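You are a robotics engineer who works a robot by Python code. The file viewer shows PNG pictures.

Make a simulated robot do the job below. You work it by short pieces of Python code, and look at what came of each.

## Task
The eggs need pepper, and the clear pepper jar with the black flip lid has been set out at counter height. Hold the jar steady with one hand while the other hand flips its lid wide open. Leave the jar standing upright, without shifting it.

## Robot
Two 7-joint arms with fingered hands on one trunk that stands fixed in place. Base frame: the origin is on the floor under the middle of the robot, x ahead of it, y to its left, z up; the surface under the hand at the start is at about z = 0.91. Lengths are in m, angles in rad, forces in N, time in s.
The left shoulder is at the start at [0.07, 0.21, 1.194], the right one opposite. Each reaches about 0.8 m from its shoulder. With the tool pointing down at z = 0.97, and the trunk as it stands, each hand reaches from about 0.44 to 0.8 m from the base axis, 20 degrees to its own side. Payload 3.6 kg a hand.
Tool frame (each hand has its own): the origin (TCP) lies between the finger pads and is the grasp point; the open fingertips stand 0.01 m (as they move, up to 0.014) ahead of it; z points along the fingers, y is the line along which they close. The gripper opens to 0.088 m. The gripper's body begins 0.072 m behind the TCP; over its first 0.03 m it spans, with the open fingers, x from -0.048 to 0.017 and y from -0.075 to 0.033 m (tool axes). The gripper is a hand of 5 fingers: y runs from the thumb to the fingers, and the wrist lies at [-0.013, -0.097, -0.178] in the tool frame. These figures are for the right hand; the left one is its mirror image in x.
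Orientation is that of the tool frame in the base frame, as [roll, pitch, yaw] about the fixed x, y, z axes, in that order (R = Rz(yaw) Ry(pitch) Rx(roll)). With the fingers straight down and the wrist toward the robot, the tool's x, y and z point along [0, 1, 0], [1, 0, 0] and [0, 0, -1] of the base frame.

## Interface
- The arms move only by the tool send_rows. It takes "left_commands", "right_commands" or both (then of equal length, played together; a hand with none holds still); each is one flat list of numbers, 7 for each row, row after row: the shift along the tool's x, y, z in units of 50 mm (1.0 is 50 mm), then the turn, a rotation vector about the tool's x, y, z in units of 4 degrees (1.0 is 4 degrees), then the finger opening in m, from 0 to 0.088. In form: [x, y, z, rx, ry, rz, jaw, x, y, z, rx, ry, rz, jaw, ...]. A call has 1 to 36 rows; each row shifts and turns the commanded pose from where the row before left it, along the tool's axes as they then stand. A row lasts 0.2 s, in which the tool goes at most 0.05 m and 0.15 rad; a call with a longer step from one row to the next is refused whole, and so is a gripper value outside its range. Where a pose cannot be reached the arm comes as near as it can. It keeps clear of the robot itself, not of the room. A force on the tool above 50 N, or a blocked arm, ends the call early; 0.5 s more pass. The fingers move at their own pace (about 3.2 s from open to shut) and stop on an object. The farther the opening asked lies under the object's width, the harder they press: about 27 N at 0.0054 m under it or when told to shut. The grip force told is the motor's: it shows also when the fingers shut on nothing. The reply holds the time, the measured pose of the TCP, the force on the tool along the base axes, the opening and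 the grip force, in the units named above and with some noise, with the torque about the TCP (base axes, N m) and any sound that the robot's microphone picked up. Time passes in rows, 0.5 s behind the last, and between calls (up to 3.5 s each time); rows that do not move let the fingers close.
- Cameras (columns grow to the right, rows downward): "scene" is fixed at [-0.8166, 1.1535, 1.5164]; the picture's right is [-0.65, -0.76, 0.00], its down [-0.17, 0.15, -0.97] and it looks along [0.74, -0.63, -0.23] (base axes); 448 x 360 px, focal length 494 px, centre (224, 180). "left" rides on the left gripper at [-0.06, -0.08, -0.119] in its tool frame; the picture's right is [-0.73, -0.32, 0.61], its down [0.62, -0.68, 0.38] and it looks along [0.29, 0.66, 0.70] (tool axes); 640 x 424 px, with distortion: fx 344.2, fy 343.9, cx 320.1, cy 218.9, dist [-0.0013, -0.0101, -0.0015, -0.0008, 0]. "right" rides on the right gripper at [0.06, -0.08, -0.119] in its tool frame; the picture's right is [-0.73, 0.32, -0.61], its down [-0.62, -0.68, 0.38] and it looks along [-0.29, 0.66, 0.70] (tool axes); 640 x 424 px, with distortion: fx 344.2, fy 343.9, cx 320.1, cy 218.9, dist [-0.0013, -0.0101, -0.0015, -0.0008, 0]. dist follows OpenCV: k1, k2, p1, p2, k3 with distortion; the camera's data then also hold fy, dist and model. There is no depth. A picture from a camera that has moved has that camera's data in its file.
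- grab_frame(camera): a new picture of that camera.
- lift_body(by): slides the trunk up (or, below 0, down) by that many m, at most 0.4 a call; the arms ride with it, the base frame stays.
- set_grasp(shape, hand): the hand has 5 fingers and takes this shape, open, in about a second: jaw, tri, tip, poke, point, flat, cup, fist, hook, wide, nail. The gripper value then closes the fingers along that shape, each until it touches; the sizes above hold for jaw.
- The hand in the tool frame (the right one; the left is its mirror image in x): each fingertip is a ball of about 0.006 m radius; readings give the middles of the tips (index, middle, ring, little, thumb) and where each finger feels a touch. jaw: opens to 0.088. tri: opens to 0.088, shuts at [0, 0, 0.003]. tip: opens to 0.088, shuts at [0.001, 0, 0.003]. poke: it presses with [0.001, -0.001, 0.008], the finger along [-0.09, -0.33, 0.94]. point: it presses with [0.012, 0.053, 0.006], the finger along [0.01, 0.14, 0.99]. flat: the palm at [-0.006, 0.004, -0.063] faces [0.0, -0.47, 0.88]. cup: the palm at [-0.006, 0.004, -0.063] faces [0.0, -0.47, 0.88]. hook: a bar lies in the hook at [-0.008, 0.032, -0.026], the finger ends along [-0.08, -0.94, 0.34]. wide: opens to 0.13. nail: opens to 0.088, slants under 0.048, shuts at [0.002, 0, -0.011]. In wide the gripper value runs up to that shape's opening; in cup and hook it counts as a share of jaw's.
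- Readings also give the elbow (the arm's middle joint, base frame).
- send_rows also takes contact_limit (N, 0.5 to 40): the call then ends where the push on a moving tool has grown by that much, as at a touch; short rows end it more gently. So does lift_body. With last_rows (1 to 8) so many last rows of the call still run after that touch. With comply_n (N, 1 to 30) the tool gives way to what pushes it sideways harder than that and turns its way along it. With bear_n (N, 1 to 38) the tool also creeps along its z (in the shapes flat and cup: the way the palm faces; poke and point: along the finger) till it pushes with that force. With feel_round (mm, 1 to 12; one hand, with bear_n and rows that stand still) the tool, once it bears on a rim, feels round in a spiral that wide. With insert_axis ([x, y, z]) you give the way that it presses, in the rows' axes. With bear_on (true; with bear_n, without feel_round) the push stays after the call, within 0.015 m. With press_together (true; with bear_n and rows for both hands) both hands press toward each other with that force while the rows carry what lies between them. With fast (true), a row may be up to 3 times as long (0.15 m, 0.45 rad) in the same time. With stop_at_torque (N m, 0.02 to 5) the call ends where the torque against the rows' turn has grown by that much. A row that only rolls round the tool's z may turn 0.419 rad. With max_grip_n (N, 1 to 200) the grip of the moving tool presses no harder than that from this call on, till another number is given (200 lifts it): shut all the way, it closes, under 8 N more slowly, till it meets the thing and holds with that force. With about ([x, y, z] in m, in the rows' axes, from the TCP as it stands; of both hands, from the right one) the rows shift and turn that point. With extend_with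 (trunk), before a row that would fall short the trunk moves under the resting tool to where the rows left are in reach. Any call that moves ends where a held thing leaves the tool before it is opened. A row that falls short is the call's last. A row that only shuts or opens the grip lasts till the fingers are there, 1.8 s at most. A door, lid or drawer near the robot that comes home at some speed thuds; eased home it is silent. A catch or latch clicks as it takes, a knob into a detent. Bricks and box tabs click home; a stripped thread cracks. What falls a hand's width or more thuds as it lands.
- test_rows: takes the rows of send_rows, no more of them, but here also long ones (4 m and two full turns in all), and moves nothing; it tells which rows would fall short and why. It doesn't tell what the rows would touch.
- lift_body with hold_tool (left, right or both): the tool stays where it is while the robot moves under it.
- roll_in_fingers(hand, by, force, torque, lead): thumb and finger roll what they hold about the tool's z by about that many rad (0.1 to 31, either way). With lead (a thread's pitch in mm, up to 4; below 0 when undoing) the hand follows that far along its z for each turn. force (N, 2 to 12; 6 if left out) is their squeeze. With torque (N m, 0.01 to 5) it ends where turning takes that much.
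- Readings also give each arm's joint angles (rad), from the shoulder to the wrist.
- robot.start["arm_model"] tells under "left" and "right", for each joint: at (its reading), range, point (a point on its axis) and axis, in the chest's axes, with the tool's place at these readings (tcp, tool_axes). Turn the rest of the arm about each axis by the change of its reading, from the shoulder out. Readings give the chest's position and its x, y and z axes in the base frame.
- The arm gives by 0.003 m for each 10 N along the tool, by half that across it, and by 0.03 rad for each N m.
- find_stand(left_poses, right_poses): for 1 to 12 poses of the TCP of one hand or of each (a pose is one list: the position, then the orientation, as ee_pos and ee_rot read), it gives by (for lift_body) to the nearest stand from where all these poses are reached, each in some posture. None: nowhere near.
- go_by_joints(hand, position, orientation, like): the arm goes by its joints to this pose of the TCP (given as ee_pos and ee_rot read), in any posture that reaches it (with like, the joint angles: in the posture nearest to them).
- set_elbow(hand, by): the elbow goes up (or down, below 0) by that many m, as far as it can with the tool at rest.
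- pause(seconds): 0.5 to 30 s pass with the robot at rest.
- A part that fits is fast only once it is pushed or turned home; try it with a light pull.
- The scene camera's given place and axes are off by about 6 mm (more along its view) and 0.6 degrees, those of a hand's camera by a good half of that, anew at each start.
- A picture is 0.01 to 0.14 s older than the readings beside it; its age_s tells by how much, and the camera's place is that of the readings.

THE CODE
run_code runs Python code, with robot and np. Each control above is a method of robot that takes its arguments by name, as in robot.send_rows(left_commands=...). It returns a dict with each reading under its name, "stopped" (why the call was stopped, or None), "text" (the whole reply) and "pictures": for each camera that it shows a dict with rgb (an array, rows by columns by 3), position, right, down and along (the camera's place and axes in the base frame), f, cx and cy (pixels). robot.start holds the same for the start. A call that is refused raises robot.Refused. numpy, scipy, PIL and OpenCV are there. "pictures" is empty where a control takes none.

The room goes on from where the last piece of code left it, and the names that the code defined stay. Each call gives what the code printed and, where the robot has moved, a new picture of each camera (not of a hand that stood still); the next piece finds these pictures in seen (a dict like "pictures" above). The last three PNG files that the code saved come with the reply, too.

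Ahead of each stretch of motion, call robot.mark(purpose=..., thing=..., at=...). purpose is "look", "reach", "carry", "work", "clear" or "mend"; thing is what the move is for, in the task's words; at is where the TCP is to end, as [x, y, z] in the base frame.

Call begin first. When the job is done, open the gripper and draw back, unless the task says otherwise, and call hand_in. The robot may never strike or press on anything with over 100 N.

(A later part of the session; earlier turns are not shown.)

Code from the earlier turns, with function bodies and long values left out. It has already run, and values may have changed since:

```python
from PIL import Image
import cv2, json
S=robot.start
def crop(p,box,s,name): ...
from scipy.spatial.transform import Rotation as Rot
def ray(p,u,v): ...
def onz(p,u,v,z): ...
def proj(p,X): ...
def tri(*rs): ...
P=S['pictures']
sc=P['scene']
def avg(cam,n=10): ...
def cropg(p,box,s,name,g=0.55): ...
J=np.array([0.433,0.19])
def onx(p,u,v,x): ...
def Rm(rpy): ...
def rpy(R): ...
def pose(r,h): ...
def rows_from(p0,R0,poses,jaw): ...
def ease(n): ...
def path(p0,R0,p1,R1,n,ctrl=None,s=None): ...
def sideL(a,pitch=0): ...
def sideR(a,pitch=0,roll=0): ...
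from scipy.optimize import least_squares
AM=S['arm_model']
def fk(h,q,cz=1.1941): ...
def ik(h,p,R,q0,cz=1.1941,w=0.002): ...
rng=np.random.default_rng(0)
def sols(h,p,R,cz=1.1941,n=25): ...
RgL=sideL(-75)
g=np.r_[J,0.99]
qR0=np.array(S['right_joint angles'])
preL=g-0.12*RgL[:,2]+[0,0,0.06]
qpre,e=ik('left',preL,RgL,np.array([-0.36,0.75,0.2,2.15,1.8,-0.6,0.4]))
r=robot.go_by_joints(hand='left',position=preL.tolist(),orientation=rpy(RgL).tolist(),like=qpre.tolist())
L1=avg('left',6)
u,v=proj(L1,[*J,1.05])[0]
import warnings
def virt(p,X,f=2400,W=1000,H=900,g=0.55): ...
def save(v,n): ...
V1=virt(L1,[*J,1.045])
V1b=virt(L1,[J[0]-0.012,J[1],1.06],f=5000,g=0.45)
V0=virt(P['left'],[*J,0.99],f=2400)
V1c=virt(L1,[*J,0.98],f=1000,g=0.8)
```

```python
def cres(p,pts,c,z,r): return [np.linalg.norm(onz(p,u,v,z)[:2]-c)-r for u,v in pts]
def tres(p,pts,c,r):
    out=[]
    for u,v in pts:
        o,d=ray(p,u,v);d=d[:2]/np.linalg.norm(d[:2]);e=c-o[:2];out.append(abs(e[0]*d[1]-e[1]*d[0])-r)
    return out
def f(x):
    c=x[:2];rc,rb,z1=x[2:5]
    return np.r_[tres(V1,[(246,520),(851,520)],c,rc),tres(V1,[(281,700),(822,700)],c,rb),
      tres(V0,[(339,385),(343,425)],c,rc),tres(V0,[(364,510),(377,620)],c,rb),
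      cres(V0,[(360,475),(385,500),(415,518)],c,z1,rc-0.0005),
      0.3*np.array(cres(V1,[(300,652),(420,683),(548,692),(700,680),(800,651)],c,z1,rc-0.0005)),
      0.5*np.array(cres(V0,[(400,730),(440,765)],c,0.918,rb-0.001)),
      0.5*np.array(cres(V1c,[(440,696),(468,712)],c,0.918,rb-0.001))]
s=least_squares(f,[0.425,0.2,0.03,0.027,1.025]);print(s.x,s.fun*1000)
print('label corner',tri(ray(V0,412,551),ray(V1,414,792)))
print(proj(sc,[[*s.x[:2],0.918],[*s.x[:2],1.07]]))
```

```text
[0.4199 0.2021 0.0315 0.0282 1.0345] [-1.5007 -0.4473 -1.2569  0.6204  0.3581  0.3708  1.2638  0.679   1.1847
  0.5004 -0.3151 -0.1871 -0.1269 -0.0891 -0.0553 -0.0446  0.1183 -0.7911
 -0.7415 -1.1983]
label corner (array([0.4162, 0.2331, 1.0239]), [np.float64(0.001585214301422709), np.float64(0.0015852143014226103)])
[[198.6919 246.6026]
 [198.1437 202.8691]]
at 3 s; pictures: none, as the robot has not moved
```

```python
J=np.array([0.419,0.203])
pL,RL=pose(r,'left');pR,RR=pose(r,'right')
for nm,uv,z in [('tip',(590,425),1.0505),('IP',(490,455),1.0505),('IPtop',(483,417),1.058),('mid',(340,545),1.0505)]:
    print(nm,RL.T@(onz(V1c,*uv,z)-pL))
print(proj(V1c,pL+RL@np.array(r['left_fingertips'][4])))
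WR=np.array([-0.013,-0.097,-0.178]);TH=np.array([0,-0.05,0.001])
def wpath(p0,R0,p1,R1,n,c1,c2):
    w=Rot.from_matrix(R0.T@R1).as_rotvec();a=p0+R0@WR;b=p1+R1@WR;out=[]
    for t in ease(n):
        W=(1-t)**3*a+3*t*(1-t)**2*np.array(c1)+3*t*t*(1-t)*np.array(c2)+t**3*b
        R=R0@Rot.from_rotvec(w*t).as_matrix();out.append((W-R@WR,R))
    return out
tabd=np.array([np.cos(np.radians(167)),np.sin(np.radians(167)),0])
for hd,pi,ro in [(70,10,-50),(70,10,-20),(70,15,-80),(60,15,-60)]:
    R1=sideR(hd,pi,ro);T=np.r_[J,1.063]+0.024*tabd
    pre=T+0.02*tabd-0.03*R1[:,2]
    ps=wpath(pR,RR,pre-R1@TH,R1,26,[0.36,-0.33,1.15],[0.38,-0.25,1.08])
    print(hd,pi,ro,R1[:,1],robot.test_rows(right_commands=rows_from(pR,RR,ps+[(T-R1@TH,R1)],0.088))['text'])
    q=qR0.copy()
    for i,(p,R) in enumerate(ps):
        q,e=ik('right',p,R,q)
        if i%4==1: print('  ',i,q.round(2),round(e,4),'el',fk('right',q)[2][3].round(2),'wr',fk('right',q)[2][5].round(2),'tcp',p.round(2))
```

```text
tip [-0.0001 -0.0534 -0.0024]
IP [-0.     -0.0436 -0.0149]
IPtop [-0.0075 -0.0444 -0.0197]
mid [ 0.0001 -0.0351 -0.0399]
[[573.4118 408.9193]]
70 10 -50 [ 0.6495 -0.0948  0.7544] right hand would fall short: row 19, 20, 21, 22, 23, 24, 25, 26, 27 (row 19: joint 1, 2, 7 at its end (1 is at the shoulder); short by 0.03 m and 0.07 rad; another posture of the arm reaches the last pose; with extend_with the robot looks for a place from which the rows are in reach)
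right fingertips at the last pose, as now bent (base frame): [[0.456, 0.201, 1.141], [0.466, 0.197, 1.132], [0.475, 0.189, 1.124], [0.477, 0.17, 1.117], [0.395, 0.208, 1.063]]
   1 [ 0.23  2.18  0.13  2.16  1.91 -0.94  0.66] 0.0 el [ 0.06 -0.46  1.37] wr [ 0.32 -0.33  1.38] tcp [ 0.42 -0.31  1.21]
   5 [ 0.04  2.09  0.08  2.27  1.57 -0.62  0.94] 0.0 el [ 0.09 -0.48  1.35] wr [ 0.33 -0.32  1.29] tcp [ 0.45 -0.27  1.14]
   9 [-0.53  1.92  0.43  2.32  0.82 -0.47  1.52] 0.0 el [ 0.15 -0.5   1.28] wr [ 0.35 -0.3   1.2 ] tcp [ 0.48 -0.2   1.08]
   13 [-1.12  2.05  0.8   2.33 -0.19 -0.55  2.43] 0.0 el [ 0.22 -0.47  1.25] wr [ 0.35 -0.24  1.13] tcp [ 0.49 -0.11  1.05]
   17 [-1.12  2.52  0.69  2.35 -0.55 -1.05  2.97] 0.0144 el [ 0.31 -0.37  1.29] wr [ 0.33 -0.15  1.1 ] tcp [ 0.47 -0.    1.06]
   21 [-1.12  2.54  0.85  2.41 -0.58 -1.04  2.97] 0.0858 el [ 0.32 -0.37  1.29] wr [ 0.31 -0.12  1.13] tcp [0.43 0.11 1.09]
   25 [-1.12  2.54  0.96  2.45 -0.6  -1.01  2.97] 0.1429 el [ 0.32 -0.37  1.29] wr [ 0.3  -0.11  1.15] tcp [0.4  0.18 1.11]
70 10 -20 [ 0.9033 -0.2656  0.3368] right hand would fall short: row 17, 18, 19, 20, 21, 22, 23, 24, 25, 26, 27 (row 17: joint 1, 7 at its end (1 is at the shoulder); short by 0.005 m and 0.017 rad; another posture of the arm reaches the last pose; with extend_with the robot looks for a place from which the rows are in reach)
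right fingertips at the last pose, as now bent (base frame): [[0.483, 0.184, 1.101], [0.488, 0.181, 1.088], [0.491, 0.174, 1.075], [0.487, 0.156, 1.065], [0.395, 0.208, 1.062]]
   1 [ 0.23  2.18  0.12  2.16  1.92 -0.95  0.67] 0.0 el [ 0.06 -0.46  1.38] wr [ 0.32 -0.33  1.38] tcp [ 0.42 -0.31  1.21]
   5 [ 0.05  2.11  0.07  2.27  1.62 -0.65  0.98] 0.0 el [ 0.09 -0.47  1.36] wr [ 0.33 -0.32  1.29] tcp [ 0.44 -0.27  1.13]
   9 [-0.47  1.96  0.36  2.32  0.94 -0.51  1.6 ] 0.0 el [ 0.15 -0.49  1.29] wr [ 0.35 -0.3   1.2 ] tcp [ 0.47 -0.21  1.07]
   13 [-1.12  2.04  0.82  2.34  0.13 -0.58  2.42] 0.0 el [ 0.22 -0.47  1.24] wr [ 0.35 -0.24  1.13] tcp [ 0.48 -0.12  1.04]
   17 [-1.12  2.42  0.81  2.39 -0.13 -0.91  2.97] 0.0341 el [ 0.3  -0.4   1.28] wr [ 0.33 -0.15  1.13] tcp [ 0.47 -0.01  1.04]
   21 [-1.12  2.54  1.03  2.43  0.01 -1.    2.97] 0.1003 el [ 0.32 -0.36  1.3 ] wr [ 0.31 -0.1   1.17] tcp [0.44 0.1  1.07]
   25 [-1.12  2.54  1.15  2.46  0.05 -0.99  2.97] 0.1556 el [ 0.31 -0.36  1.3 ] wr [ 0.29 -0.09  1.2 ] tcp [0.41 0.17 1.09]
70 15 -80 [0.2504 0.1801 0.9513] right hand would fall short: row 19, 20, 21, 22, 23, 24, 25, 26, 27 (row 19: joint 1, 2 at its end (1 is at the shoulder); short by 0.012 m and 0.017 rad; another posture of the arm reaches the last pose; with extend_with the robot looks for a place from which the rows are in reach)
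right fingertips at the last pose, as now bent (base frame): [[0.415, 0.229, 1.158], [0.429, 0.224, 1.156], [0.44, 0.216, 1.154], [0.447, 0.196, 1.154], [0.395, 0.208, 1.063]]
   1 [ 0.23  2.17  0.13  2.16  1.91 -0.94  0.65] 0.0 el [ 0.06 -0.46  1.37] wr [ 0.32 -0.33  1.38] tcp [ 0.42 -0.31  1.21]
   5 [ 0.04  2.07  0.09  2.27  1.54 -0.61  0.86] 0.0 el [ 0.09 -0.48  1.34] wr [ 0.33 -0.32  1.29] tcp [ 0.46 -0.27  1.14]
   9 [-0.55  1.9   0.47  2.32  0.76 -0.43  1.36] 0.0 el [ 0.15 -0.5   1.28] wr [ 0.35 -0.3   1.2 ] tcp [ 0.48 -0.2   1.08]
   13 [-1.12  2.04  0.82  2.31 -0.37 -0.48  2.3 ] 0.0 el [ 0.22 -0.47  1.25] wr [ 0.35 -0.24  1.13] tcp [ 0.49 -0.1   1.06]
   17 [-1.12  2.54  0.65  2.29 -0.83 -0.99  2.81] 0.0004 el [ 0.32 -0.37  1.29] wr [ 0.35 -0.16  1.09] tcp [0.46 0.01 1.08]
   21 [-1.12  2.54  0.84  2.36 -0.88 -0.92  2.75] 0.0763 el [ 0.32 -0.37  1.29] wr [ 0.33 -0.12  1.13] tcp [0.42 0.12 1.1 ]
   25 [-1.12  2.54  0.96  2.4  -0.91 -0.86  2.72] 0.1319 el [ 0.32 -0.37  1.29] wr [ 0.32 -0.11  1.16] tcp [0.38 0.19 1.12]
60 15 -60 [ 0.5451 -0.0559  0.8365] right hand would fall short: row 19, 20, 21, 22, 23, 24, 25, 26, 27 (row 19: joint 1, 2 at its end (1 is at the shoulder); short by 0.023 m and 0.035 rad; another posture of the arm reaches the last pose; with extend_with the robot looks for a place from which the rows are in reach)
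right fingertips at the last pose, as now bent (base frame): [[0.445, 0.206, 1.148], [0.456, 0.199, 1.142], [0.464, 0.189, 1.136], [0.464, 0.169, 1.132], [0.395, 0.208, 1.063]]
   1 [ 0.23  2.18  0.13  2.16  1.91 -0.94  0.66] 0.0 el [ 0.06 -0.46  1.37] wr [ 0.32 -0.33  1.38] tcp [ 0.42 -0.31  1.21]
   5 [ 0.04  2.09  0.08  2.27  1.52 -0.63  0.95] 0.0 el [ 0.09 -0.48  1.35] wr [ 0.33 -0.32  1.29] tcp [ 0.45 -0.27  1.14]
   9 [-0.52  1.91  0.43  2.32  0.74 -0.52  1.52] 0.0 el [ 0.15 -0.5   1.28] wr [ 0.35 -0.29  1.2 ] tcp [ 0.49 -0.21  1.08]
   13 [-1.12  2.04  0.81  2.34 -0.14 -0.64  2.28] 0.0 el [ 0.22 -0.47  1.24] wr [ 0.35 -0.24  1.13] tcp [ 0.5  -0.12  1.06]
   17 [-1.12  2.54  0.67  2.36 -0.52 -1.14  2.83] 0.0053 el [ 0.32 -0.37  1.29] wr [ 0.33 -0.15  1.1 ] tcp [ 0.47 -0.01  1.07]
   21 [-1.12  2.54  0.86  2.44 -0.53 -1.1   2.77] 0.087 el [ 0.32 -0.37  1.29] wr [ 0.31 -0.12  1.14] tcp [0.43 0.11 1.09]
   25 [-1.12  2.54  0.99  2.48 -0.52 -1.06  2.73] 0.1479 el [ 0.32 -0.37  1.3 ] wr [ 0.29 -0.11  1.16] tcp [0.39 0.18 1.11]
at 3 s; pictures: scene
```

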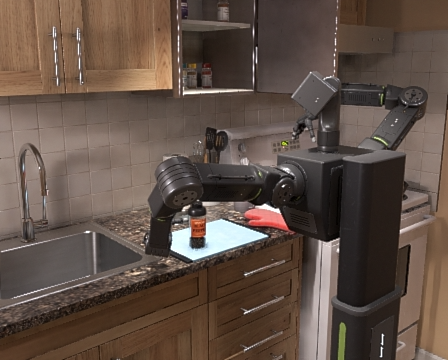

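```python
AX={h:np.array(AM[h]['axis'])/np.linalg.norm(AM[h]['axis'],axis=1)[:,None] for h in AM}
def rod(a,t):
    K=np.array([[0,-a[2],a[1]],[a[2],0,-a[0]],[-a[1],a[0],0]]);return np.eye(3)+np.sin(t)*K+(1-np.cos(t))*K@K
def fkj(h,q,cz=1.1941):
    m=AM[h];R=np.eye(3);t=np.array([0,0,cz]);pts=[];ax=[]
    for i in range(7):
        c=np.array(m['point'][i]);pts.append(R@c+t);ax.append(R@AX[h][i])
        Q=rod(AX[h][i],q[i]-m['at'][i]);t=t+R@(c-Q@c);R=R@Q
    p=R@np.array(m['tcp'])+t;pts=np.array(pts);ax=np.array(ax)
    return p,R@np.array(m['tool_axes']).T,pts,np.r_[np.cross(ax,p-pts).T,ax.T]
def sim(h,q,ps):
    q=q.copy();Q=[];E=[]
    for p,R in ps:
        for k in range(3):
            a,B,pts,Jm=fkj(h,q);M=R@B.T
            e=np.r_[p-a,0.5*np.array([M[2,1]-M[1,2],M[0,2]-M[2,0],M[1,0]-M[0,1]])]
            q=q+Jm.T@np.linalg.solve(Jm@Jm.T+1e-5*np.eye(6),e)
        Q.append(q);E.append(pts[[3,5]])
    return np.array(Q),np.array(E)
qR0=np.array(r['right_joint angles'])
T=np.r_[J,1.063]+0.024*tabd
for hd,pi,ro in [(55,0,-50),(50,0,-20),(60,0,-80)]:
    R1=sideR(hd,pi,ro);d=R1@[0,-0.36,0.93];print(hd,pi,ro,'thumb heading',np.degrees(np.arctan2(d[1],d[0])),d[2])
    last=None
    for q in sols('right',T-R1@TH,R1,n=20):
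        print('   ',q.round(2),fk('right',q)[2][3].round(3),fk('right',q)[2][5].round(3))
```

```text
55 0 -50 thumb heading 68.97264830902928 -0.27577599952283205
    [ 0.14 -0.13 -0.96  1.91  1.61  0.42 -0.98] [ 0.129 -0.148  0.898] [0.276 0.074 1.019]
    [-0.01 -0.25 -0.84  1.91 -1.69 -0.22  2.18] [ 0.085 -0.114  0.902] [0.276 0.074 1.019]
    [ 0.25 -0.06 -1.04  1.91  1.68  0.55 -0.96] [ 0.158 -0.168  0.902] [0.276 0.074 1.019]
    [-0.14 -0.37 -0.75  1.91  0.6   0.05 -0.23] [ 0.05  -0.081  0.915] [0.276 0.074 1.019]
    [-0.14 -0.37 -0.75  1.91  0.6   0.05 -0.22] [ 0.05  -0.081  0.915] [0.276 0.074 1.019]
    [-0.14 -0.37 -0.75  1.91  0.59  0.05 -0.22] [ 0.05  -0.081  0.915] [0.276 0.074 1.019]
    [ 0.41  0.02 -1.18  1.91 -1.38 -0.74  2.23] [ 0.202 -0.19   0.917] [0.276 0.074 1.019]
    [ 0.67  0.1  -1.4   1.91 -1.25 -1.01  2.32] [ 0.264 -0.212  0.956] [0.276 0.074 1.019]
    [ 0.95  0.11 -1.64  1.91  2.04  1.28 -0.7 ] [ 0.318 -0.216  1.013] [0.276 0.074 1.019]
50 0 -20 thumb heading 69.98895710330584 -0.12312725159724071
    [ 0.17 -0.16 -1.07  1.92 -1.26 -0.87  2.28] [ 0.134 -0.137  0.902] [0.25  0.097 1.035]
    [ 0.28 -0.11 -1.14  1.92 -1.21 -0.99  2.33] [ 0.165 -0.152  0.907] [0.25  0.097 1.035]
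    [ 0.29 -0.1  -1.15  1.92  1.94  1.   -0.8 ] [ 0.168 -0.153  0.908] [0.25  0.097 1.035]
    [ 0.3  -0.1  -1.15  1.92  1.94  1.   -0.8 ] [ 0.169 -0.154  0.908] [0.25  0.097 1.035]
    [-0.13 -0.36 -0.88  1.92 -1.39 -0.51  2.14] [ 0.052 -0.081  0.915] [0.25  0.097 1.035]
    [-0.14 -0.37 -0.87  1.92 -1.39 -0.49  2.13] [ 0.048 -0.079  0.916] [0.25  0.097 1.035]
    [-0.14 -0.37 -0.87  1.92 -1.4  -0.49  2.13] [ 0.048 -0.078  0.917] [0.25  0.097 1.035]
    [-0.14 -0.37 -0.87  1.92  1.75  0.49 -1.01] [ 0.048 -0.078  0.917] [0.25  0.097 1.035]
    [ 0.57 -0.01 -1.36  1.92 -1.06 -1.28  2.48] [ 0.239 -0.179  0.939] [0.25  0.097 1.035]
    [ 0.69  0.01 -1.45  1.92 -0.99 -1.38  2.55] [ 0.267 -0.185  0.959] [0.25  0.097 1.035]
    [ 0.69  0.01 -1.45  1.92 -0.99 -1.38  2.55] [ 0.267 -0.185  0.959] [0.25  0.097 1.035]
60 0 -80 thumb heading 63.84556002042656 -0.35453079108439484
    [ 0.27 -0.02 -0.95  1.89 -2.3  -0.19  2.69] [ 0.169 -0.18   0.904] [0.31  0.051 1.015]
    [-0.03 -0.31 -0.68  1.89  1.86 -0.34 -1.74] [ 0.084 -0.1    0.907] [0.31  0.051 1.015]
    [-0.08 -0.37 -0.63  1.89  1.76 -0.42 -1.69] [ 0.071 -0.083  0.913] [0.31  0.051 1.015]
    [-0.08 -0.37 -0.63  1.89  1.76 -0.42 -1.69] [ 0.07  -0.083  0.914] [0.31  0.051 1.015]
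    [ 0.9   0.19 -1.54  1.89  1.7   0.86 -0.86] [ 0.309 -0.241  1.004] [0.31  0.051 1.015]
    [ 1.08  0.18 -1.71  1.89  1.8   1.04 -0.82] [ 0.338 -0.238  1.046] [0.31  0.051 1.015]
    [ 1.17  0.17 -1.8   1.89 -1.29 -1.13  2.35] [ 0.349 -0.234  1.068] [0.31  0.051 1.015]
at 3 s; pictures: none, as the robot has not moved
```

```python
import time
def wpath2(p0,R0,p1,R1,n,x,s=None):
    w=Rot.from_matrix(R0.T@R1).as_rotvec();a=p0+R0@WR;b=p1+R1@WR
    t=(ease(n) if s is None else s)[:,None]
    W=(1-t)**3*a+3*t*(1-t)**2*x[0:3]+3*t*t*(1-t)*x[3:6]+t**3*b
    Rs=(Rot.from_rotvec(4*t*(1-t)*x[6:9])*Rot.from_matrix(R0)*Rot.from_rotvec(t*w)).as_matrix()
    return [(W[i]-Rs[i]@WR,Rs[i]) for i in range(len(t))]
RF=sideR(58,3,-62);TH=np.array([0,-0.036,0.003])
preT=T+0.025*tabd-0.035*RF[:,2]+[0,0,0.005]
preR=preT-RF@TH
rg=np.array(AM['right']['range'])
def cost(x,v=False):
    ps=wpath2(pR,RR,preR,RF,24,x);Q,E=sim('right',qR0,ps)
    tc=np.array([p for p,_ in ps])
    lim=np.maximum(0,np.maximum(Q-(rg[:,1]-0.15),rg[:,0]+0.3-Q)).sum()
    dq=np.diff(np.r_[[qR0],Q],axis=0)
    W=E[:,1];el=E[:,0]
    door=(np.maximum(0,W[:,2]-1.30)*np.maximum(0,np.abs(W[:,1]+0.335)-0.008)).sum()*300
    low=np.maximum(0,1.06-tc[:,2]).sum()+np.maximum(0,1.01-W[:,2]).sum()+np.maximum(0,tc[:,0]-0.48).sum()
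    ce=np.maximum(0,0.125-np.hypot(np.maximum(0,0.31-el[:,0]),np.maximum(0,el[:,2]-0.93))).sum()
    c=3*lim+(dq**2).sum()+door+10*low+10*ce+10*(np.diff(np.r_[[pR],tc],axis=0)**2).sum()+0.1*(x[6:]**2).sum()
    if v:
        print(lim,door,low,ce,c)
        for i in range(1,24,2): print(i,Q[i].round(2),'el',el[i].round(2),'wr',W[i].round(2),'tcp',tc[i].round(2))
    return c
t0=time.time()
mu=np.array([0.3,-0.35,1.15,0.3,-0.28,1.03,0.3,0,0]);sg=np.array([.04]*6+[.3]*3)
for it in range(25):
    X=mu+sg*rng.standard_normal((50,9));C=np.array([cost(x) for x in X]);k=np.argsort(C)[:10]
    mu=X[k].mean(0);sg=0.6*sg+0.4*X[k].std(0)
    if time.time()-t0>45:break
print(it,mu);cost(mu,True)
ps=wpath2(pR,RR,preR,RF,28,mu)
print(robot.test_rows(right_commands=rows_from(pR,RR,ps+[(T-RF@TH,RF),(T-RF@TH-0.07*tabd+[0,0,0.035],RF)],0.06))['text'])
```

```text
24 [ 0.3186 -0.3799  1.154   0.3728 -0.3056  1.0051  0.1713 -0.1296  0.3496]
0.11096641388639314 6.327472706437884e-05 0.0 0.0 1.053372352448348
1 [ 0.26  2.13  0.12  2.17  1.91 -0.92  0.62] el [ 0.06 -0.47  1.36] wr [ 0.31 -0.34  1.38] tcp [ 0.42 -0.3   1.21]
3 [ 0.26  2.    0.04  2.24  1.79 -0.75  0.63] el [ 0.06 -0.49  1.32] wr [ 0.32 -0.34  1.33] tcp [ 0.43 -0.28  1.18]
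5 [ 0.25  1.84 -0.07  2.31  1.63 -0.56  0.64] el [ 0.08 -0.51  1.28] wr [ 0.32 -0.34  1.28] tcp [ 0.44 -0.25  1.15]
7 [ 0.21  1.67 -0.16  2.34  1.46 -0.38  0.64] el [ 0.09 -0.52  1.22] wr [ 0.32 -0.34  1.22] tcp [ 0.45 -0.21  1.12]
9 [ 0.17  1.42 -0.23  2.35  1.31 -0.28  0.58] el [ 0.11 -0.51  1.15] wr [ 0.33 -0.32  1.16] tcp [ 0.45 -0.17  1.1 ]
11 [ 0.16  1.19 -0.32  2.35  1.17 -0.2   0.52] el [ 0.12 -0.49  1.08] wr [ 0.33 -0.29  1.11] tcp [ 0.44 -0.13  1.09]
13 [ 0.13  0.92 -0.39  2.35  1.01 -0.18  0.48] el [ 0.12 -0.45  1.01] wr [ 0.32 -0.25  1.07] tcp [ 0.43 -0.08  1.08]
15 [ 0.08  0.63 -0.45  2.34  0.83 -0.2   0.41] el [ 0.12 -0.38  0.94] wr [ 0.31 -0.19  1.05] tcp [ 0.42 -0.03  1.08]
17 [ 0.02  0.36 -0.54  2.32  0.65 -0.2   0.31] el [ 0.1 -0.3  0.9] wr [ 0.3  -0.13  1.03] tcp [0.41 0.03 1.08]
19 [-0.05  0.12 -0.65  2.26  0.49 -0.16  0.19] el [ 0.08 -0.23  0.89] wr [ 0.28 -0.06  1.02] tcp [0.39 0.09 1.09]
21 [-0.12 -0.06 -0.76  2.18  0.36 -0.09  0.09] el [ 0.05 -0.17  0.89] wr [ 0.26 -0.    1.02] tcp [0.38 0.14 1.1 ]
23 [-0.17 -0.18 -0.83  2.1   0.27 -0.02  0.01] el [ 0.04 -0.13  0.9 ] wr [0.24 0.04 1.02] tcp [0.37 0.17 1.1 ]
right hand would fall short: row 28 (row 28: the arm would meet the robot's body; short by 0.014 m and 0.017 rad; another posture of the arm reaches the last pose; with extend_with the robot looks for a place from which the rows are in reach)
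right fingertips at the last pose, as now bent (base frame): [[0.494, 0.176, 1.176], [0.506, 0.17, 1.17], [0.514, 0.16, 1.164], [0.515, 0.141, 1.157], [0.456, 0.193, 1.086]]
at 3 s; pictures: scene
```

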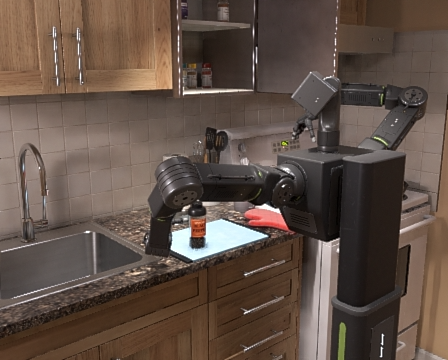

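```python
RF=sideR(70,4,-75)
preT=T+0.015*tabd-0.04*RF[:,2]+[0,0,0.003]
preR=preT-RF@TH
def cost(x,v=False):
    ps=wpath2(pR,RR,preR,RF,24,x)+path(preR,RF,T-RF@TH,RF,2);Q,E=sim('right',qR0,ps)
    tc=np.array([p for p,_ in ps])
    lim=np.maximum(0,np.maximum(Q-(rg[:,1]-0.15),rg[:,0]+0.42-Q)).sum()
    dq=np.diff(np.r_[[qR0],Q],axis=0)
    W=E[:,1];el=E[:,0]
    door=(np.maximum(0,W[:,2]-1.30)*np.maximum(0,np.abs(W[:,1]+0.335)-0.008)).sum()*300
    low=np.maximum(0,1.08-tc[:,2]).sum()+np.maximum(0,1.005-W[:,2]).sum()+np.maximum(0,tc[:,0]-0.48).sum()
    ce=np.maximum(0,0.125-np.hypot(np.maximum(0,0.31-el[:,0]),np.maximum(0,el[:,2]-0.93))).sum()
    c=3*lim+(dq**2).sum()+door+10*low+10*ce+10*(np.diff(np.r_[[pR],tc],axis=0)**2).sum()+0.1*(x[6:]**2).sum()
    if v:
        print(lim,door,low,ce,c)
        for i in range(1,26,2): print(i,Q[i].round(2),'el',el[i].round(2),'wr',W[i].round(2),'tcp',tc[i].round(2))
    return c
t0=time.time();sg=np.array([.04]*6+[.3]*3)
for it in range(35):
    X=mu+sg*rng.standard_normal((50,9));C=np.array([cost(x) for x in X]);k=np.argsort(C)[:10]
    mu=X[k].mean(0);sg=0.7*sg+0.3*X[k].std(0)
    if time.time()-t0>45:break
print(it,mu);cost(mu,True)
psR=wpath2(pR,RR,preR,RF,26,mu)
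print(robot.test_rows(right_commands=rows_from(pR,RR,psR+[(T-RF@TH,RF),(T-RF@TH+[-0.012,0.012,0],RF),(T-RF@TH-0.07*tabd+[0,0,0.035],RF)],0.06))['text'])
gL=np.r_[J,0.99]+0.004*RgL[:,2]
psL=path(pL,RL,gL,RgL,14,ctrl=gL-0.08*RgL[:,2])
print(robot.test_rows(left_commands=rows_from(pL,RL,psL,0.088))['text'])
```

```text
34 [ 0.2878 -0.3667  1.168   0.4006 -0.339   1.1337  0.1642 -0.1574  0.1709]
0.00030501862114007405 0.0 0.0 0.0004814075700000364 0.6649839854516431
1 [ 0.27  2.13  0.11  2.17  1.91 -0.93  0.64] el [ 0.05 -0.47  1.36] wr [ 0.31 -0.33  1.38] tcp [ 0.42 -0.3   1.21]
3 [ 0.3   2.01  0.02  2.26  1.77 -0.76  0.68] el [ 0.06 -0.49  1.33] wr [ 0.31 -0.34  1.34] tcp [ 0.43 -0.28  1.19]
5 [ 0.32  1.88 -0.09  2.32  1.6  -0.57  0.72] el [ 0.07 -0.5   1.29] wr [ 0.31 -0.34  1.29] tcp [ 0.44 -0.25  1.17]
7 [ 0.33  1.73 -0.19  2.35  1.41 -0.39  0.76] el [ 0.08 -0.51  1.24] wr [ 0.32 -0.34  1.25] tcp [ 0.45 -0.22  1.15]
9 [ 0.31  1.52 -0.24  2.36  1.22 -0.27  0.76] el [ 0.1  -0.52  1.18] wr [ 0.33 -0.33  1.2 ] tcp [ 0.46 -0.19  1.15]
11 [ 0.32  1.29 -0.31  2.35  1.1  -0.2   0.69] el [ 0.13 -0.5   1.11] wr [ 0.33 -0.31  1.17] tcp [ 0.46 -0.15  1.15]
13 [ 0.34  1.06 -0.4   2.35  0.98 -0.16  0.61] el [ 0.15 -0.47  1.05] wr [ 0.34 -0.27  1.13] tcp [ 0.45 -0.1   1.15]
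15 [ 0.33  0.82 -0.49  2.34  0.85 -0.14  0.52] el [ 0.17 -0.42  0.99] wr [ 0.34 -0.22  1.1 ] tcp [ 0.44 -0.05  1.14]
17 [ 0.32  0.59 -0.6   2.3   0.71 -0.12  0.42] el [ 0.17 -0.37  0.95] wr [ 0.34 -0.16  1.08] tcp [0.43 0.01 1.13]
19 [ 0.29  0.39 -0.73  2.24  0.59 -0.08  0.31] el [ 0.17 -0.31  0.92] wr [ 0.33 -0.1   1.05] tcp [0.41 0.07 1.12]
21 [ 0.26  0.23 -0.84  2.14  0.5  -0.02  0.23] el [ 0.17 -0.26  0.91] wr [ 0.31 -0.04  1.03] tcp [0.39 0.13 1.11]
23 [ 0.24  0.12 -0.91  2.05  0.44  0.04  0.17] el [ 0.16 -0.22  0.9 ] wr [0.3  0.   1.02] tcp [0.38 0.17 1.1 ]
25 [ 0.33  0.03 -0.94  1.87  0.44  0.09  0.17] el [ 0.19 -0.2   0.91] wr [0.33 0.04 1.01] tcp [0.4 0.2 1.1]
every row is in reach
right fingertips at the last pose, as now bent (base frame): [[0.48, 0.191, 1.181], [0.494, 0.187, 1.179], [0.505, 0.179, 1.175], [0.511, 0.16, 1.171], [0.458, 0.191, 1.085]]
every row is in reach
left fingertips at the last pose, as now bent (base frame): [[0.467, 0.211, 0.995], [0.468, 0.21, 0.981], [0.467, 0.213, 0.967], [0.461, 0.228, 0.954], [0.371, 0.186, 0.99]]
at 3 s; pictures: scene
```

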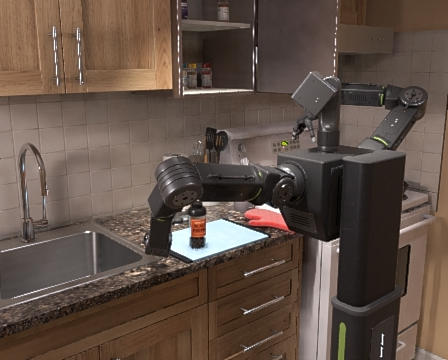

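```python
def camat(h,p,R):
    c=S['pictures'][h];p0,R0=pose(S,h);M=R@R0.T;d=dict(c)
    d['position']=p+M@(c['position']-p0)
    for k in('right','down','along'):d[k]=M@c[k]
    return d
for i in range(14,26):
    c=camat('right',*psR[i]);print(i,psR[i][0],proj(c,[[*J,1.07],[*J,1.03],[*J,0.99]]).round().tolist(),np.linalg.norm(c['position']-T).round(3))
print(proj(seen['scene'],[pL+RL@[0.013,-0.097,-0.178],pL+RL@[0.053,-0.097,-0.178]]))
cropg(seen['scene'],(125,150,245,280),6,'a.png',0.7)
```

```text
14 [ 0.4539 -0.1036  1.1457] [[-47.0, 280.0], [-65.0, 329.0], [-82.0, 380.0]] 0.406
15 [ 0.4498 -0.0802  1.1446] [[-28.0, 303.0], [-49.0, 355.0], [-69.0, 409.0]] 0.385
16 [ 0.4445 -0.0551  1.1429] [[-8.0, 324.0], [-31.0, 379.0], [-54.0, 437.0]] 0.363
17 [ 0.4382 -0.0286  1.1403] [[15.0, 341.0], [-10.0, 401.0], [-36.0, 464.0]] 0.339
18 [ 0.4309 -0.0009  1.1369] [[43.0, 356.0], [15.0, 420.0], [-13.0, 489.0]] 0.314
19 [0.4229 0.0275 1.1327] [[74.0, 367.0], [45.0, 436.0], [15.0, 512.0]] 0.288
20 [0.4143 0.056  1.1279] [[110.0, 375.0], [81.0, 449.0], [50.0, 532.0]] 0.264
21 [0.4055 0.0839 1.1227] [[150.0, 380.0], [122.0, 458.0], [90.0, 549.0]] 0.241
22 [0.3968 0.1103 1.1173] [[191.0, 382.0], [165.0, 464.0], [135.0, 562.0]] 0.221
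23 [0.3887 0.1342 1.1121] [[233.0, 382.0], [209.0, 468.0], [182.0, 572.0]] 0.206
24 [0.3816 0.1546 1.1075] [[270.0, 381.0], [250.0, 470.0], [226.0, 578.0]] 0.194
25 [0.3759 0.1706 1.1037] [[301.0, 380.0], [284.0, 470.0], [264.0, 582.0]] 0.187
[[160.9017 242.6149]
 [161.2909 256.3347]]
at 3 s; pictures: a.png
```

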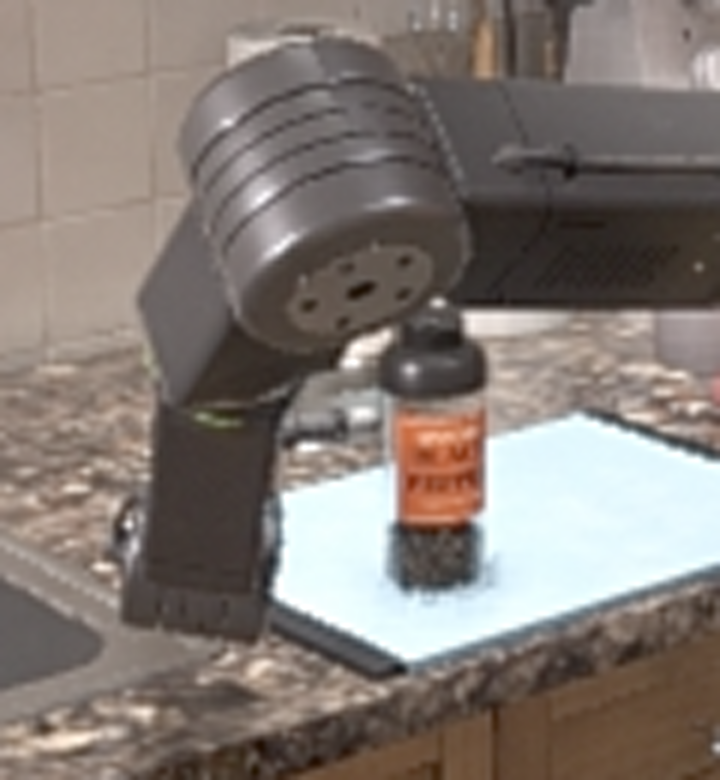

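```python
n=24
psR=wpath2(pR,RR,preR,RF,n,mu,s=ease(n)*ease(26)[22])
g1=gL-0.025*RgL[:,2]
psL=path(pL,RL,g1,RgL,n,ctrl=gL-0.08*RgL[:,2])
rl=rows_from(pL,RL,psL,0.088);rr=rows_from(pR,RR,psR,0.088)
print(robot.test_rows(left_commands=rl,right_commands=rr)['text'])
robot.mark(purpose='reach',thing='pepper jar',at=gL.tolist())
r=robot.send_rows(left_commands=rl,right_commands=rr);print(r['text'])
cL=psL[-1];cR=psR[-1];print(cL[0],cR[0])
L2=avg('left',6);R2=avg('right',6)
V2=virt(L2,[*J,1.045],f=1800);save(V2,'a.png')
V3=virt(R2,[*J,1.06],f=3000);save(V3,'b.png')
```

```text
every row is in reach
left fingertips at the last pose, as now bent (base frame): [[0.46, 0.235, 0.995], [0.462, 0.234, 0.981], [0.461, 0.237, 0.967], [0.455, 0.252, 0.954], [0.365, 0.21, 0.99]]
right fingertips at the last pose, as now bent (base frame): [[0.407, 0.114, 1.165], [0.42, 0.109, 1.162], [0.431, 0.102, 1.158], [0.437, 0.082, 1.155], [0.381, 0.111, 1.069]]
clock: 8.8
left_ee_pos: [0.4135, 0.224, 0.9898]
left_ee_rot: [2.102, 1.569, 0.791]
left_force: [-0.7, 0.0, -0.3]
left_ft_torque: [0.01, -0.02, 0.0]
left_gripper_width: 0.0882
left_grasp_force: 0.0
left_shape: jaw
left_fingertips: [[-0.0051, 0.0489, 0.0017], [0.0086, 0.05, 0.0038], [0.0223, 0.0501, -0.0001], [0.0362, 0.0484, -0.016], [-0.0002, -0.0501, 0.0017]]
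left_joint angles: [0.183, 1.522, -0.986, 2.149, 1.227, 0.623, 1.395]
left_elbow: [0.0944, 0.5159, 1.158]
right_ee_pos: [0.396, 0.111, 1.1171]
right_ee_rot: [1.685, -0.282, 2.754]
right_force: [-0.9, 0.3, 0.1]
right_ft_torque: [-0.03, 0.02, 0.0]
right_gripper_width: 0.088
right_grasp_force: 0.0
right_shape: jaw
right_fingertips: [[0.0056, 0.0491, 0.0019], [-0.0092, 0.0502, 0.0032], [-0.0234, 0.0495, -0.0001], [-0.0362, 0.0478, -0.0165], [-0.0002, -0.05, 0.0007]]
right_joint angles: [0.265, 0.291, -0.805, 2.189, 0.433, -0.038, 0.354]
right_elbow: [0.1703, -0.2768, 0.9093]
left joints allow a turn about the tool's z of: [1.571, -0.524]
right joints allow a turn about the tool's z of: [0.524, -3.665]
trunk travel left (down, up): [-0.73, 0.21]
chest position: [0.0031, 0.0018, 1.1947]
chest axes: [[1.0, 0.0, -0.0015], [0.0, 1.0, -0.0012], [0.0015, 0.0012, 1.0]]
[0.4136 0.2233 0.99  ] [0.3968 0.1103 1.1173]
at 9 s; pictures: scene, right, left, a.png, b.png
```

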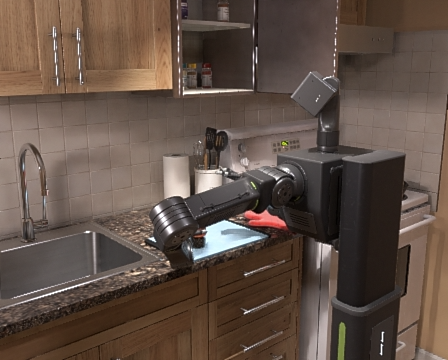

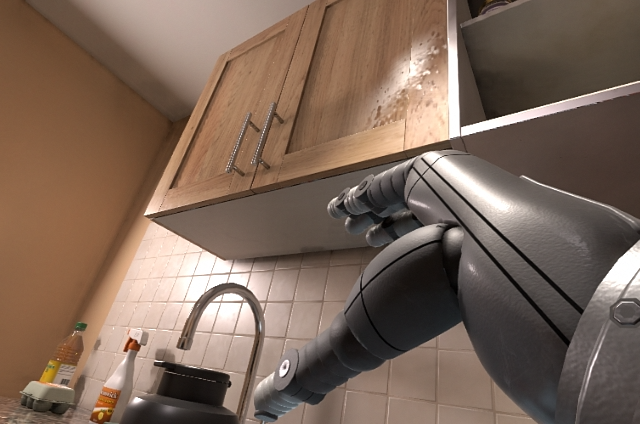

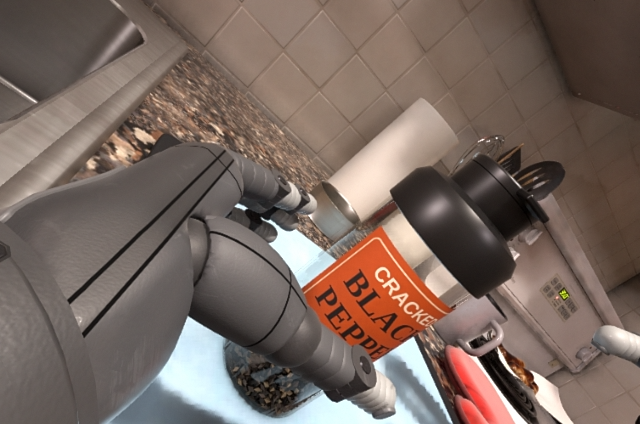

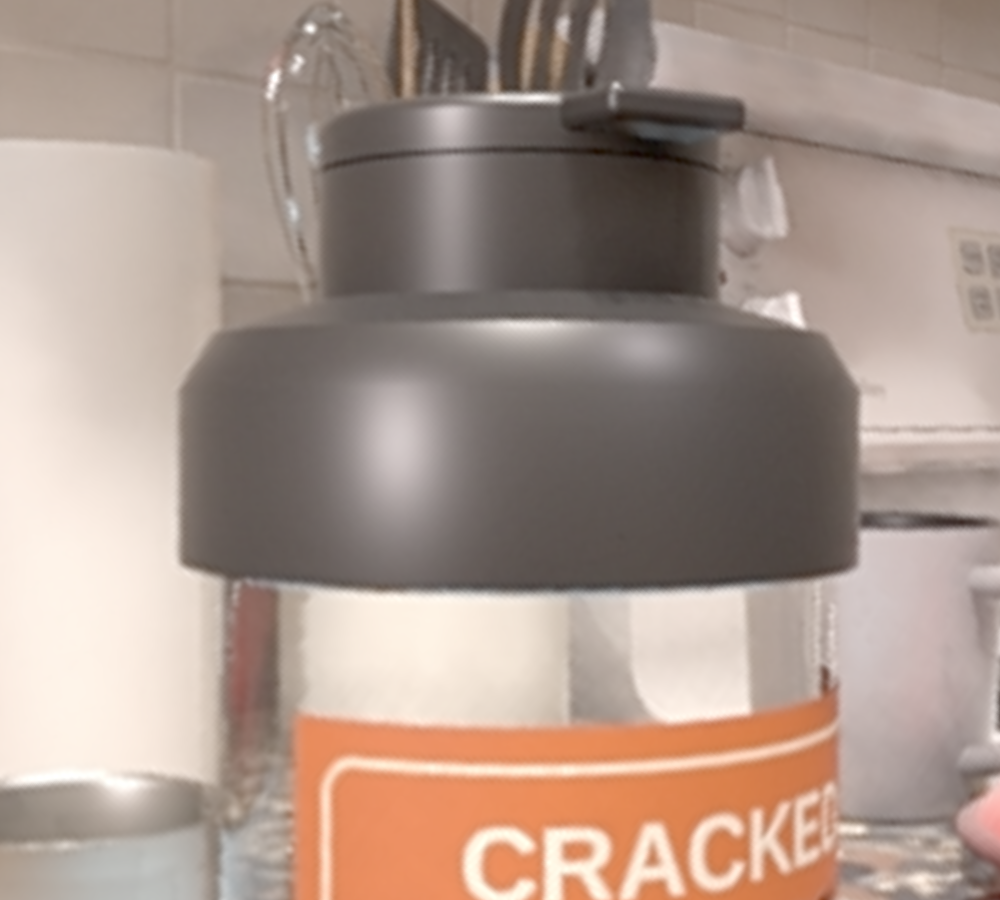

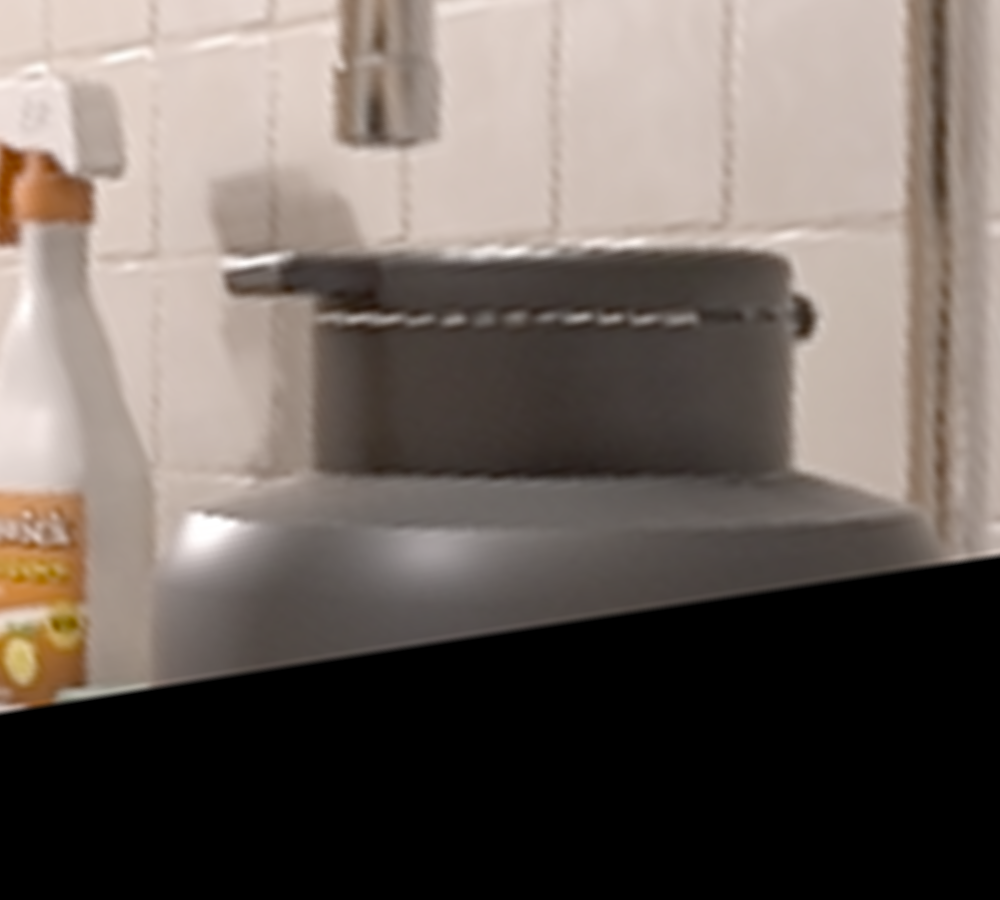

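```python
def f(x):
    c=x[:2];rc,rb,rs=x[2:5]
    return np.r_[tres(V1,[(246,520),(851,520)],c,rc),tres(V1,[(368,330),(730,330)],c,rs),
      tres(V2,[(179,480),(860,480)],c,rc),tres(V2,[(322,230),(720,230)],c,rs),tres(V2,[(205,700),(835,650)],c,rb),
      2*np.array(tres(V3,[(313,400),(792,400)],c,rs))]
s=least_squares(f,[0.42,0.2,0.03,0.027,0.018]);print(s.x,s.fun*1000)
Jn=s.x[:2];rs=s.x[4]
def oncyl(p,u,v,c,rad):
    o,d=ray(p,u,v);e=o[:2]-c;a=d[:2]@d[:2];b=e@d[:2];cc=e@e-rad**2;t=(-b-np.sqrt(max(b*b-a*cc,0)))/a;return o+t*d
for nm,a,b,c_ in [('top',(520,92),(553,247),(548,238)),('seam',(520,150),(553,318),(548,296)),('base',(520,290),(553,477),(548,413))]:
    print(nm,oncyl(V2,*a,Jn,rs)[2],oncyl(V3,*b,Jn,rs)[2],oncyl(V1,*c_,Jn,rs)[2])
print('shoulder',oncyl(V2,520,318,Jn,0.028)[2],oncyl(V3,553,528,Jn,0.028)[2])
A=tri(ray(V2,614,98),ray(V3,224,276));B=tri(ray(V2,745,113),ray(V3,280,274));print(A,B)
m=(A[0]+B[0])/2;print(m,np.linalg.norm(m[:2]-Jn),np.degrees(np.arctan2(*(m[:2]-Jn)[::-1])),np.linalg.norm(A[0]-B[0]))
for p,uv in((V2,(562,112)),(V3,(382,278))):
    X=oncyl(p,*uv,Jn,rs);print('root',X,np.degrees(np.arctan2(*(X[:2]-Jn)[::-1])))
def tips(r,h):
    p,R=pose(r,h);return p+np.array(r[h+'_fingertips'])@R.T
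def draw(V,pts,rad=0.006,col=(0,255,0)):
    im=V['rgb'].copy()
    for X in np.atleast_2d(pts):
        u,v=proj(V,X)[0];d=(X-V['position'])@V['along']
        if d>0 and abs(u)<5000 and abs(v)<5000: cv2.circle(im,(int(u),int(v)),int(V['f']*rad/d),col,1)
    return dict(V,rgb=im)
tl,tr=tips(r,'left'),tips(r,'right')
ims=[draw(virt(p,X,f=1600,W=400,H=400,g=0.8),np.r_[tl,tr])['rgb'] for p,X in [(L2,tr[4]),(L2,tl[4]),(L2,tl[0]),(R2,tr[4]),(R2,tr[0]),(R2,tr[2])]]
Image.fromarray(np.vstack([np.hstack(ims[:3]),np.hstack(ims[3:])])).save('a.png')
```

```text
[0.4208 0.1989 0.031  0.0289 0.0182] [ 0.3459 -0.4416  0.5012 -0.2741 -0.1367  0.2324 -0.2209  0.4921 -0.232
  0.232  -0.0597 -0.1895]
top 1.074853087311055 1.0748729761982334 1.0732607360080035
seam 1.0701045208708753 1.0699354613785717 1.0678091478619385
base 1.0586061372675215 1.0588475467099694 1.056613378796254
shoulder 1.0558634934713795 1.0558947101715201
(array([0.3989, 0.2107, 1.0733]), [np.float64(0.00013880443793274922), np.float64(0.0001388044379326218)]) (array([0.3955, 0.198 , 1.0732]), [np.float64(0.00013345906794929324), np.float64(0.0001334590679488327)])
[0.3972 0.2043 1.0732] 0.024233056080382405 166.98073662015014 0.013093495755567699
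root [0.4059 0.2091 1.0733] 145.56247395662632
root [0.4029 0.196  1.0728] -170.91203999434825
at 9 s; pictures: a.png
```

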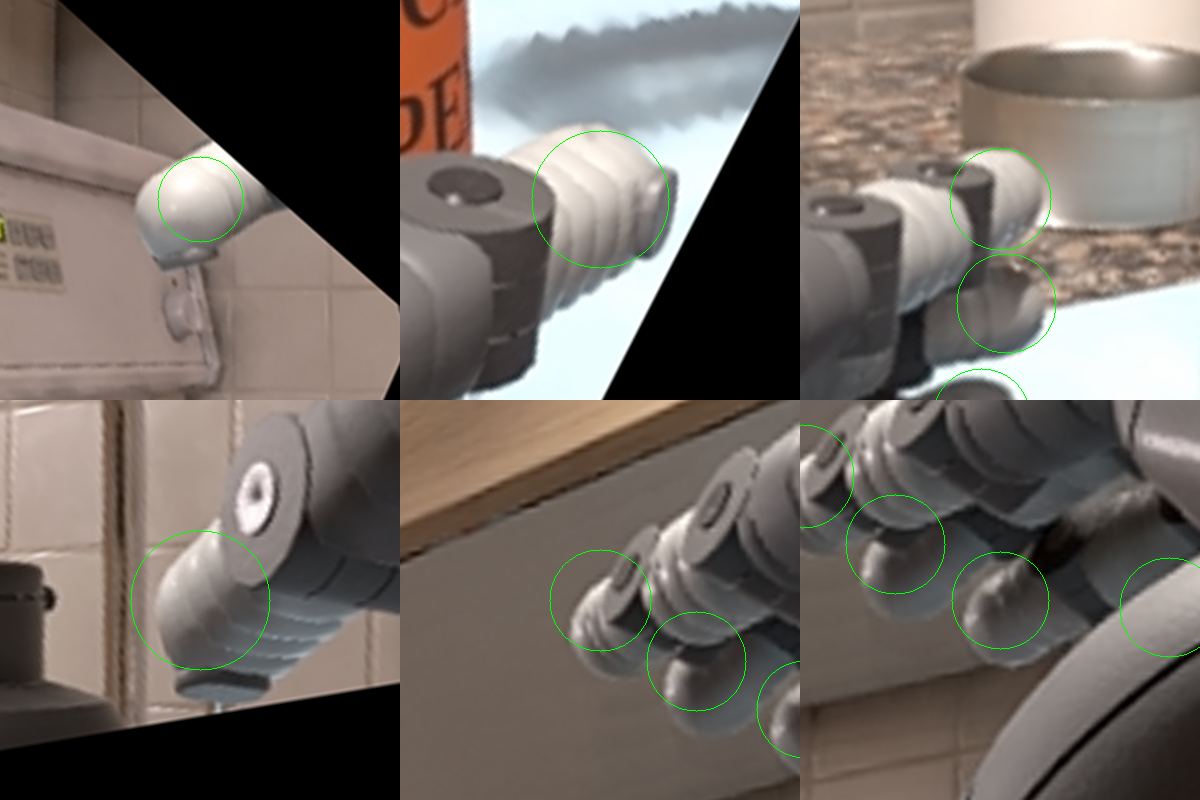

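```python
J=np.array([0.4192,0.2002]);er=tabd.copy();et=np.cross(er,[0,0,1.]);ez=np.array([0,0,1.]);print(et)
def W(rr_,t,z): return np.r_[J,z]+rr_*er+t*et
def loc(X): X=np.array(X);d=X-np.r_[J,0];return np.array([d@er,d@et,X[2]])
pL,RL=pose(r,'left');pR,RR=pose(r,'right')
gL=np.r_[J,0.99]+0.001*RgL[:,2]
RF=sideR(68,4,-75)
psL=path(cL[0],cL[1],gL,RgL,5)+[(gL,RgL)]*9
jl=[0.088,0.085,0.08,0.075,0.07]+[0.0]*9
psR=path(cR[0],cR[1],W(0.040,-0.010,1.067)-RF@TH,RF,14)
rl=rows_from(*cL,psL,jl);rr=rows_from(*cR,psR,0.058)
print(robot.test_rows(left_commands=rl,right_commands=rr)['text'])
robot.mark(purpose='reach',thing='pepper jar',at=gL.tolist())
r=robot.send_rows(left_commands=rl,right_commands=rr,max_grip_n=18);print(r['text'])
cL=psL[-1];cR=psR[-1];print(cL[0],cR[0],loc(tips(r,'right')[4]))
def look(zc=1.065,rc=0.01,f=1700):
    a=avg('left',5);b=avg('right',5)
    Va=virt(a,W(rc,0,zc),f=f,H=800);Vb=virt(b,W(rc,0,zc),f=f,H=800)
    save(draw(Va,tips(r,'right')[4]),'a.png');save(draw(Vb,tips(r,'right')[4]),'b.png');return a,b,Va,Vb
L4,R4,V4,V5=look()
```

```text
[ 0.225   0.9744 -0.    ]
every row is in reach
left fingertips at the last pose, as now bent (base frame): [[0.466, 0.211, 0.995], [0.468, 0.21, 0.981], [0.467, 0.213, 0.967], [0.461, 0.228, 0.954], [0.371, 0.186, 0.99]]
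right fingertips at the last pose, as now bent (base frame): [[0.395, 0.197, 1.15], [0.408, 0.193, 1.147], [0.419, 0.185, 1.144], [0.424, 0.165, 1.14], [0.373, 0.198, 1.053]]
clock: 13.0
left_ee_pos: [0.4179, 0.201, 0.9901]
left_ee_rot: [1.829, 1.568, 0.518]
left_force: [0.5, -1.1, 0.6]
left_ft_torque: [0.02, -0.04, 0.02]
left_gripper_width: 0.0499
left_grasp_force: 18.3
left_shape: jaw
left_fingertips: [[-0.0039, 0.0269, 0.0027], [0.0108, 0.0266, 0.003], [0.0228, 0.0278, -0.0001], [0.0357, 0.025, -0.0106], [-0.0008, -0.0365, 0.0028]]
left_touch: [[-0.0051, 0.0242, 0.0036], [0.0092, 0.0239, 0.0034], [0.0234, 0.0241, -0.0001], [0.036, 0.0219, -0.0092], [-0.0011, -0.033, 0.003]]
left_joint angles: [0.195, 1.452, -0.965, 2.18, 1.318, 0.552, 1.267]
left_elbow: [0.0952, 0.5092, 1.1398]
right_ee_pos: [0.3867, 0.1954, 1.1009]
right_ee_rot: [1.644, -0.261, 2.74]
right_force: [-0.5, 0.7, 0.1]
right_ft_torque: [-0.02, -0.03, 0.0]
right_gripper_width: 0.0596
right_grasp_force: 0.1
right_shape: jaw
right_fingertips: [[0.005, 0.0348, 0.0025], [-0.0089, 0.0341, 0.0026], [-0.0228, 0.0344, -0.0006], [-0.0349, 0.037, -0.0116], [0.0002, -0.036, 0.0034]]
right_joint angles: [0.222, 0.026, -0.911, 1.979, 0.3, 0.037, 0.225]
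right_elbow: [0.1554, -0.1954, 0.9006]
left joints allow a turn about the tool's z of: [1.745, -0.698]
right joints allow a turn about the tool's z of: [0.175, -3.316]
trunk travel left (down, up): [-0.73, 0.21]
chest position: [0.003, 0.0021, 1.1947]
chest axes: [[1.0, 0.0, -0.0014], [0.0, 1.0, -0.0015], [0.0014, 0.0015, 1.0]]
[0.4195 0.1992 0.99  ] [0.3864 0.1954 1.1019] [ 0.0398 -0.0096  1.066 ]
at 13 s; pictures: scene, right, left, a.png, b.png
```

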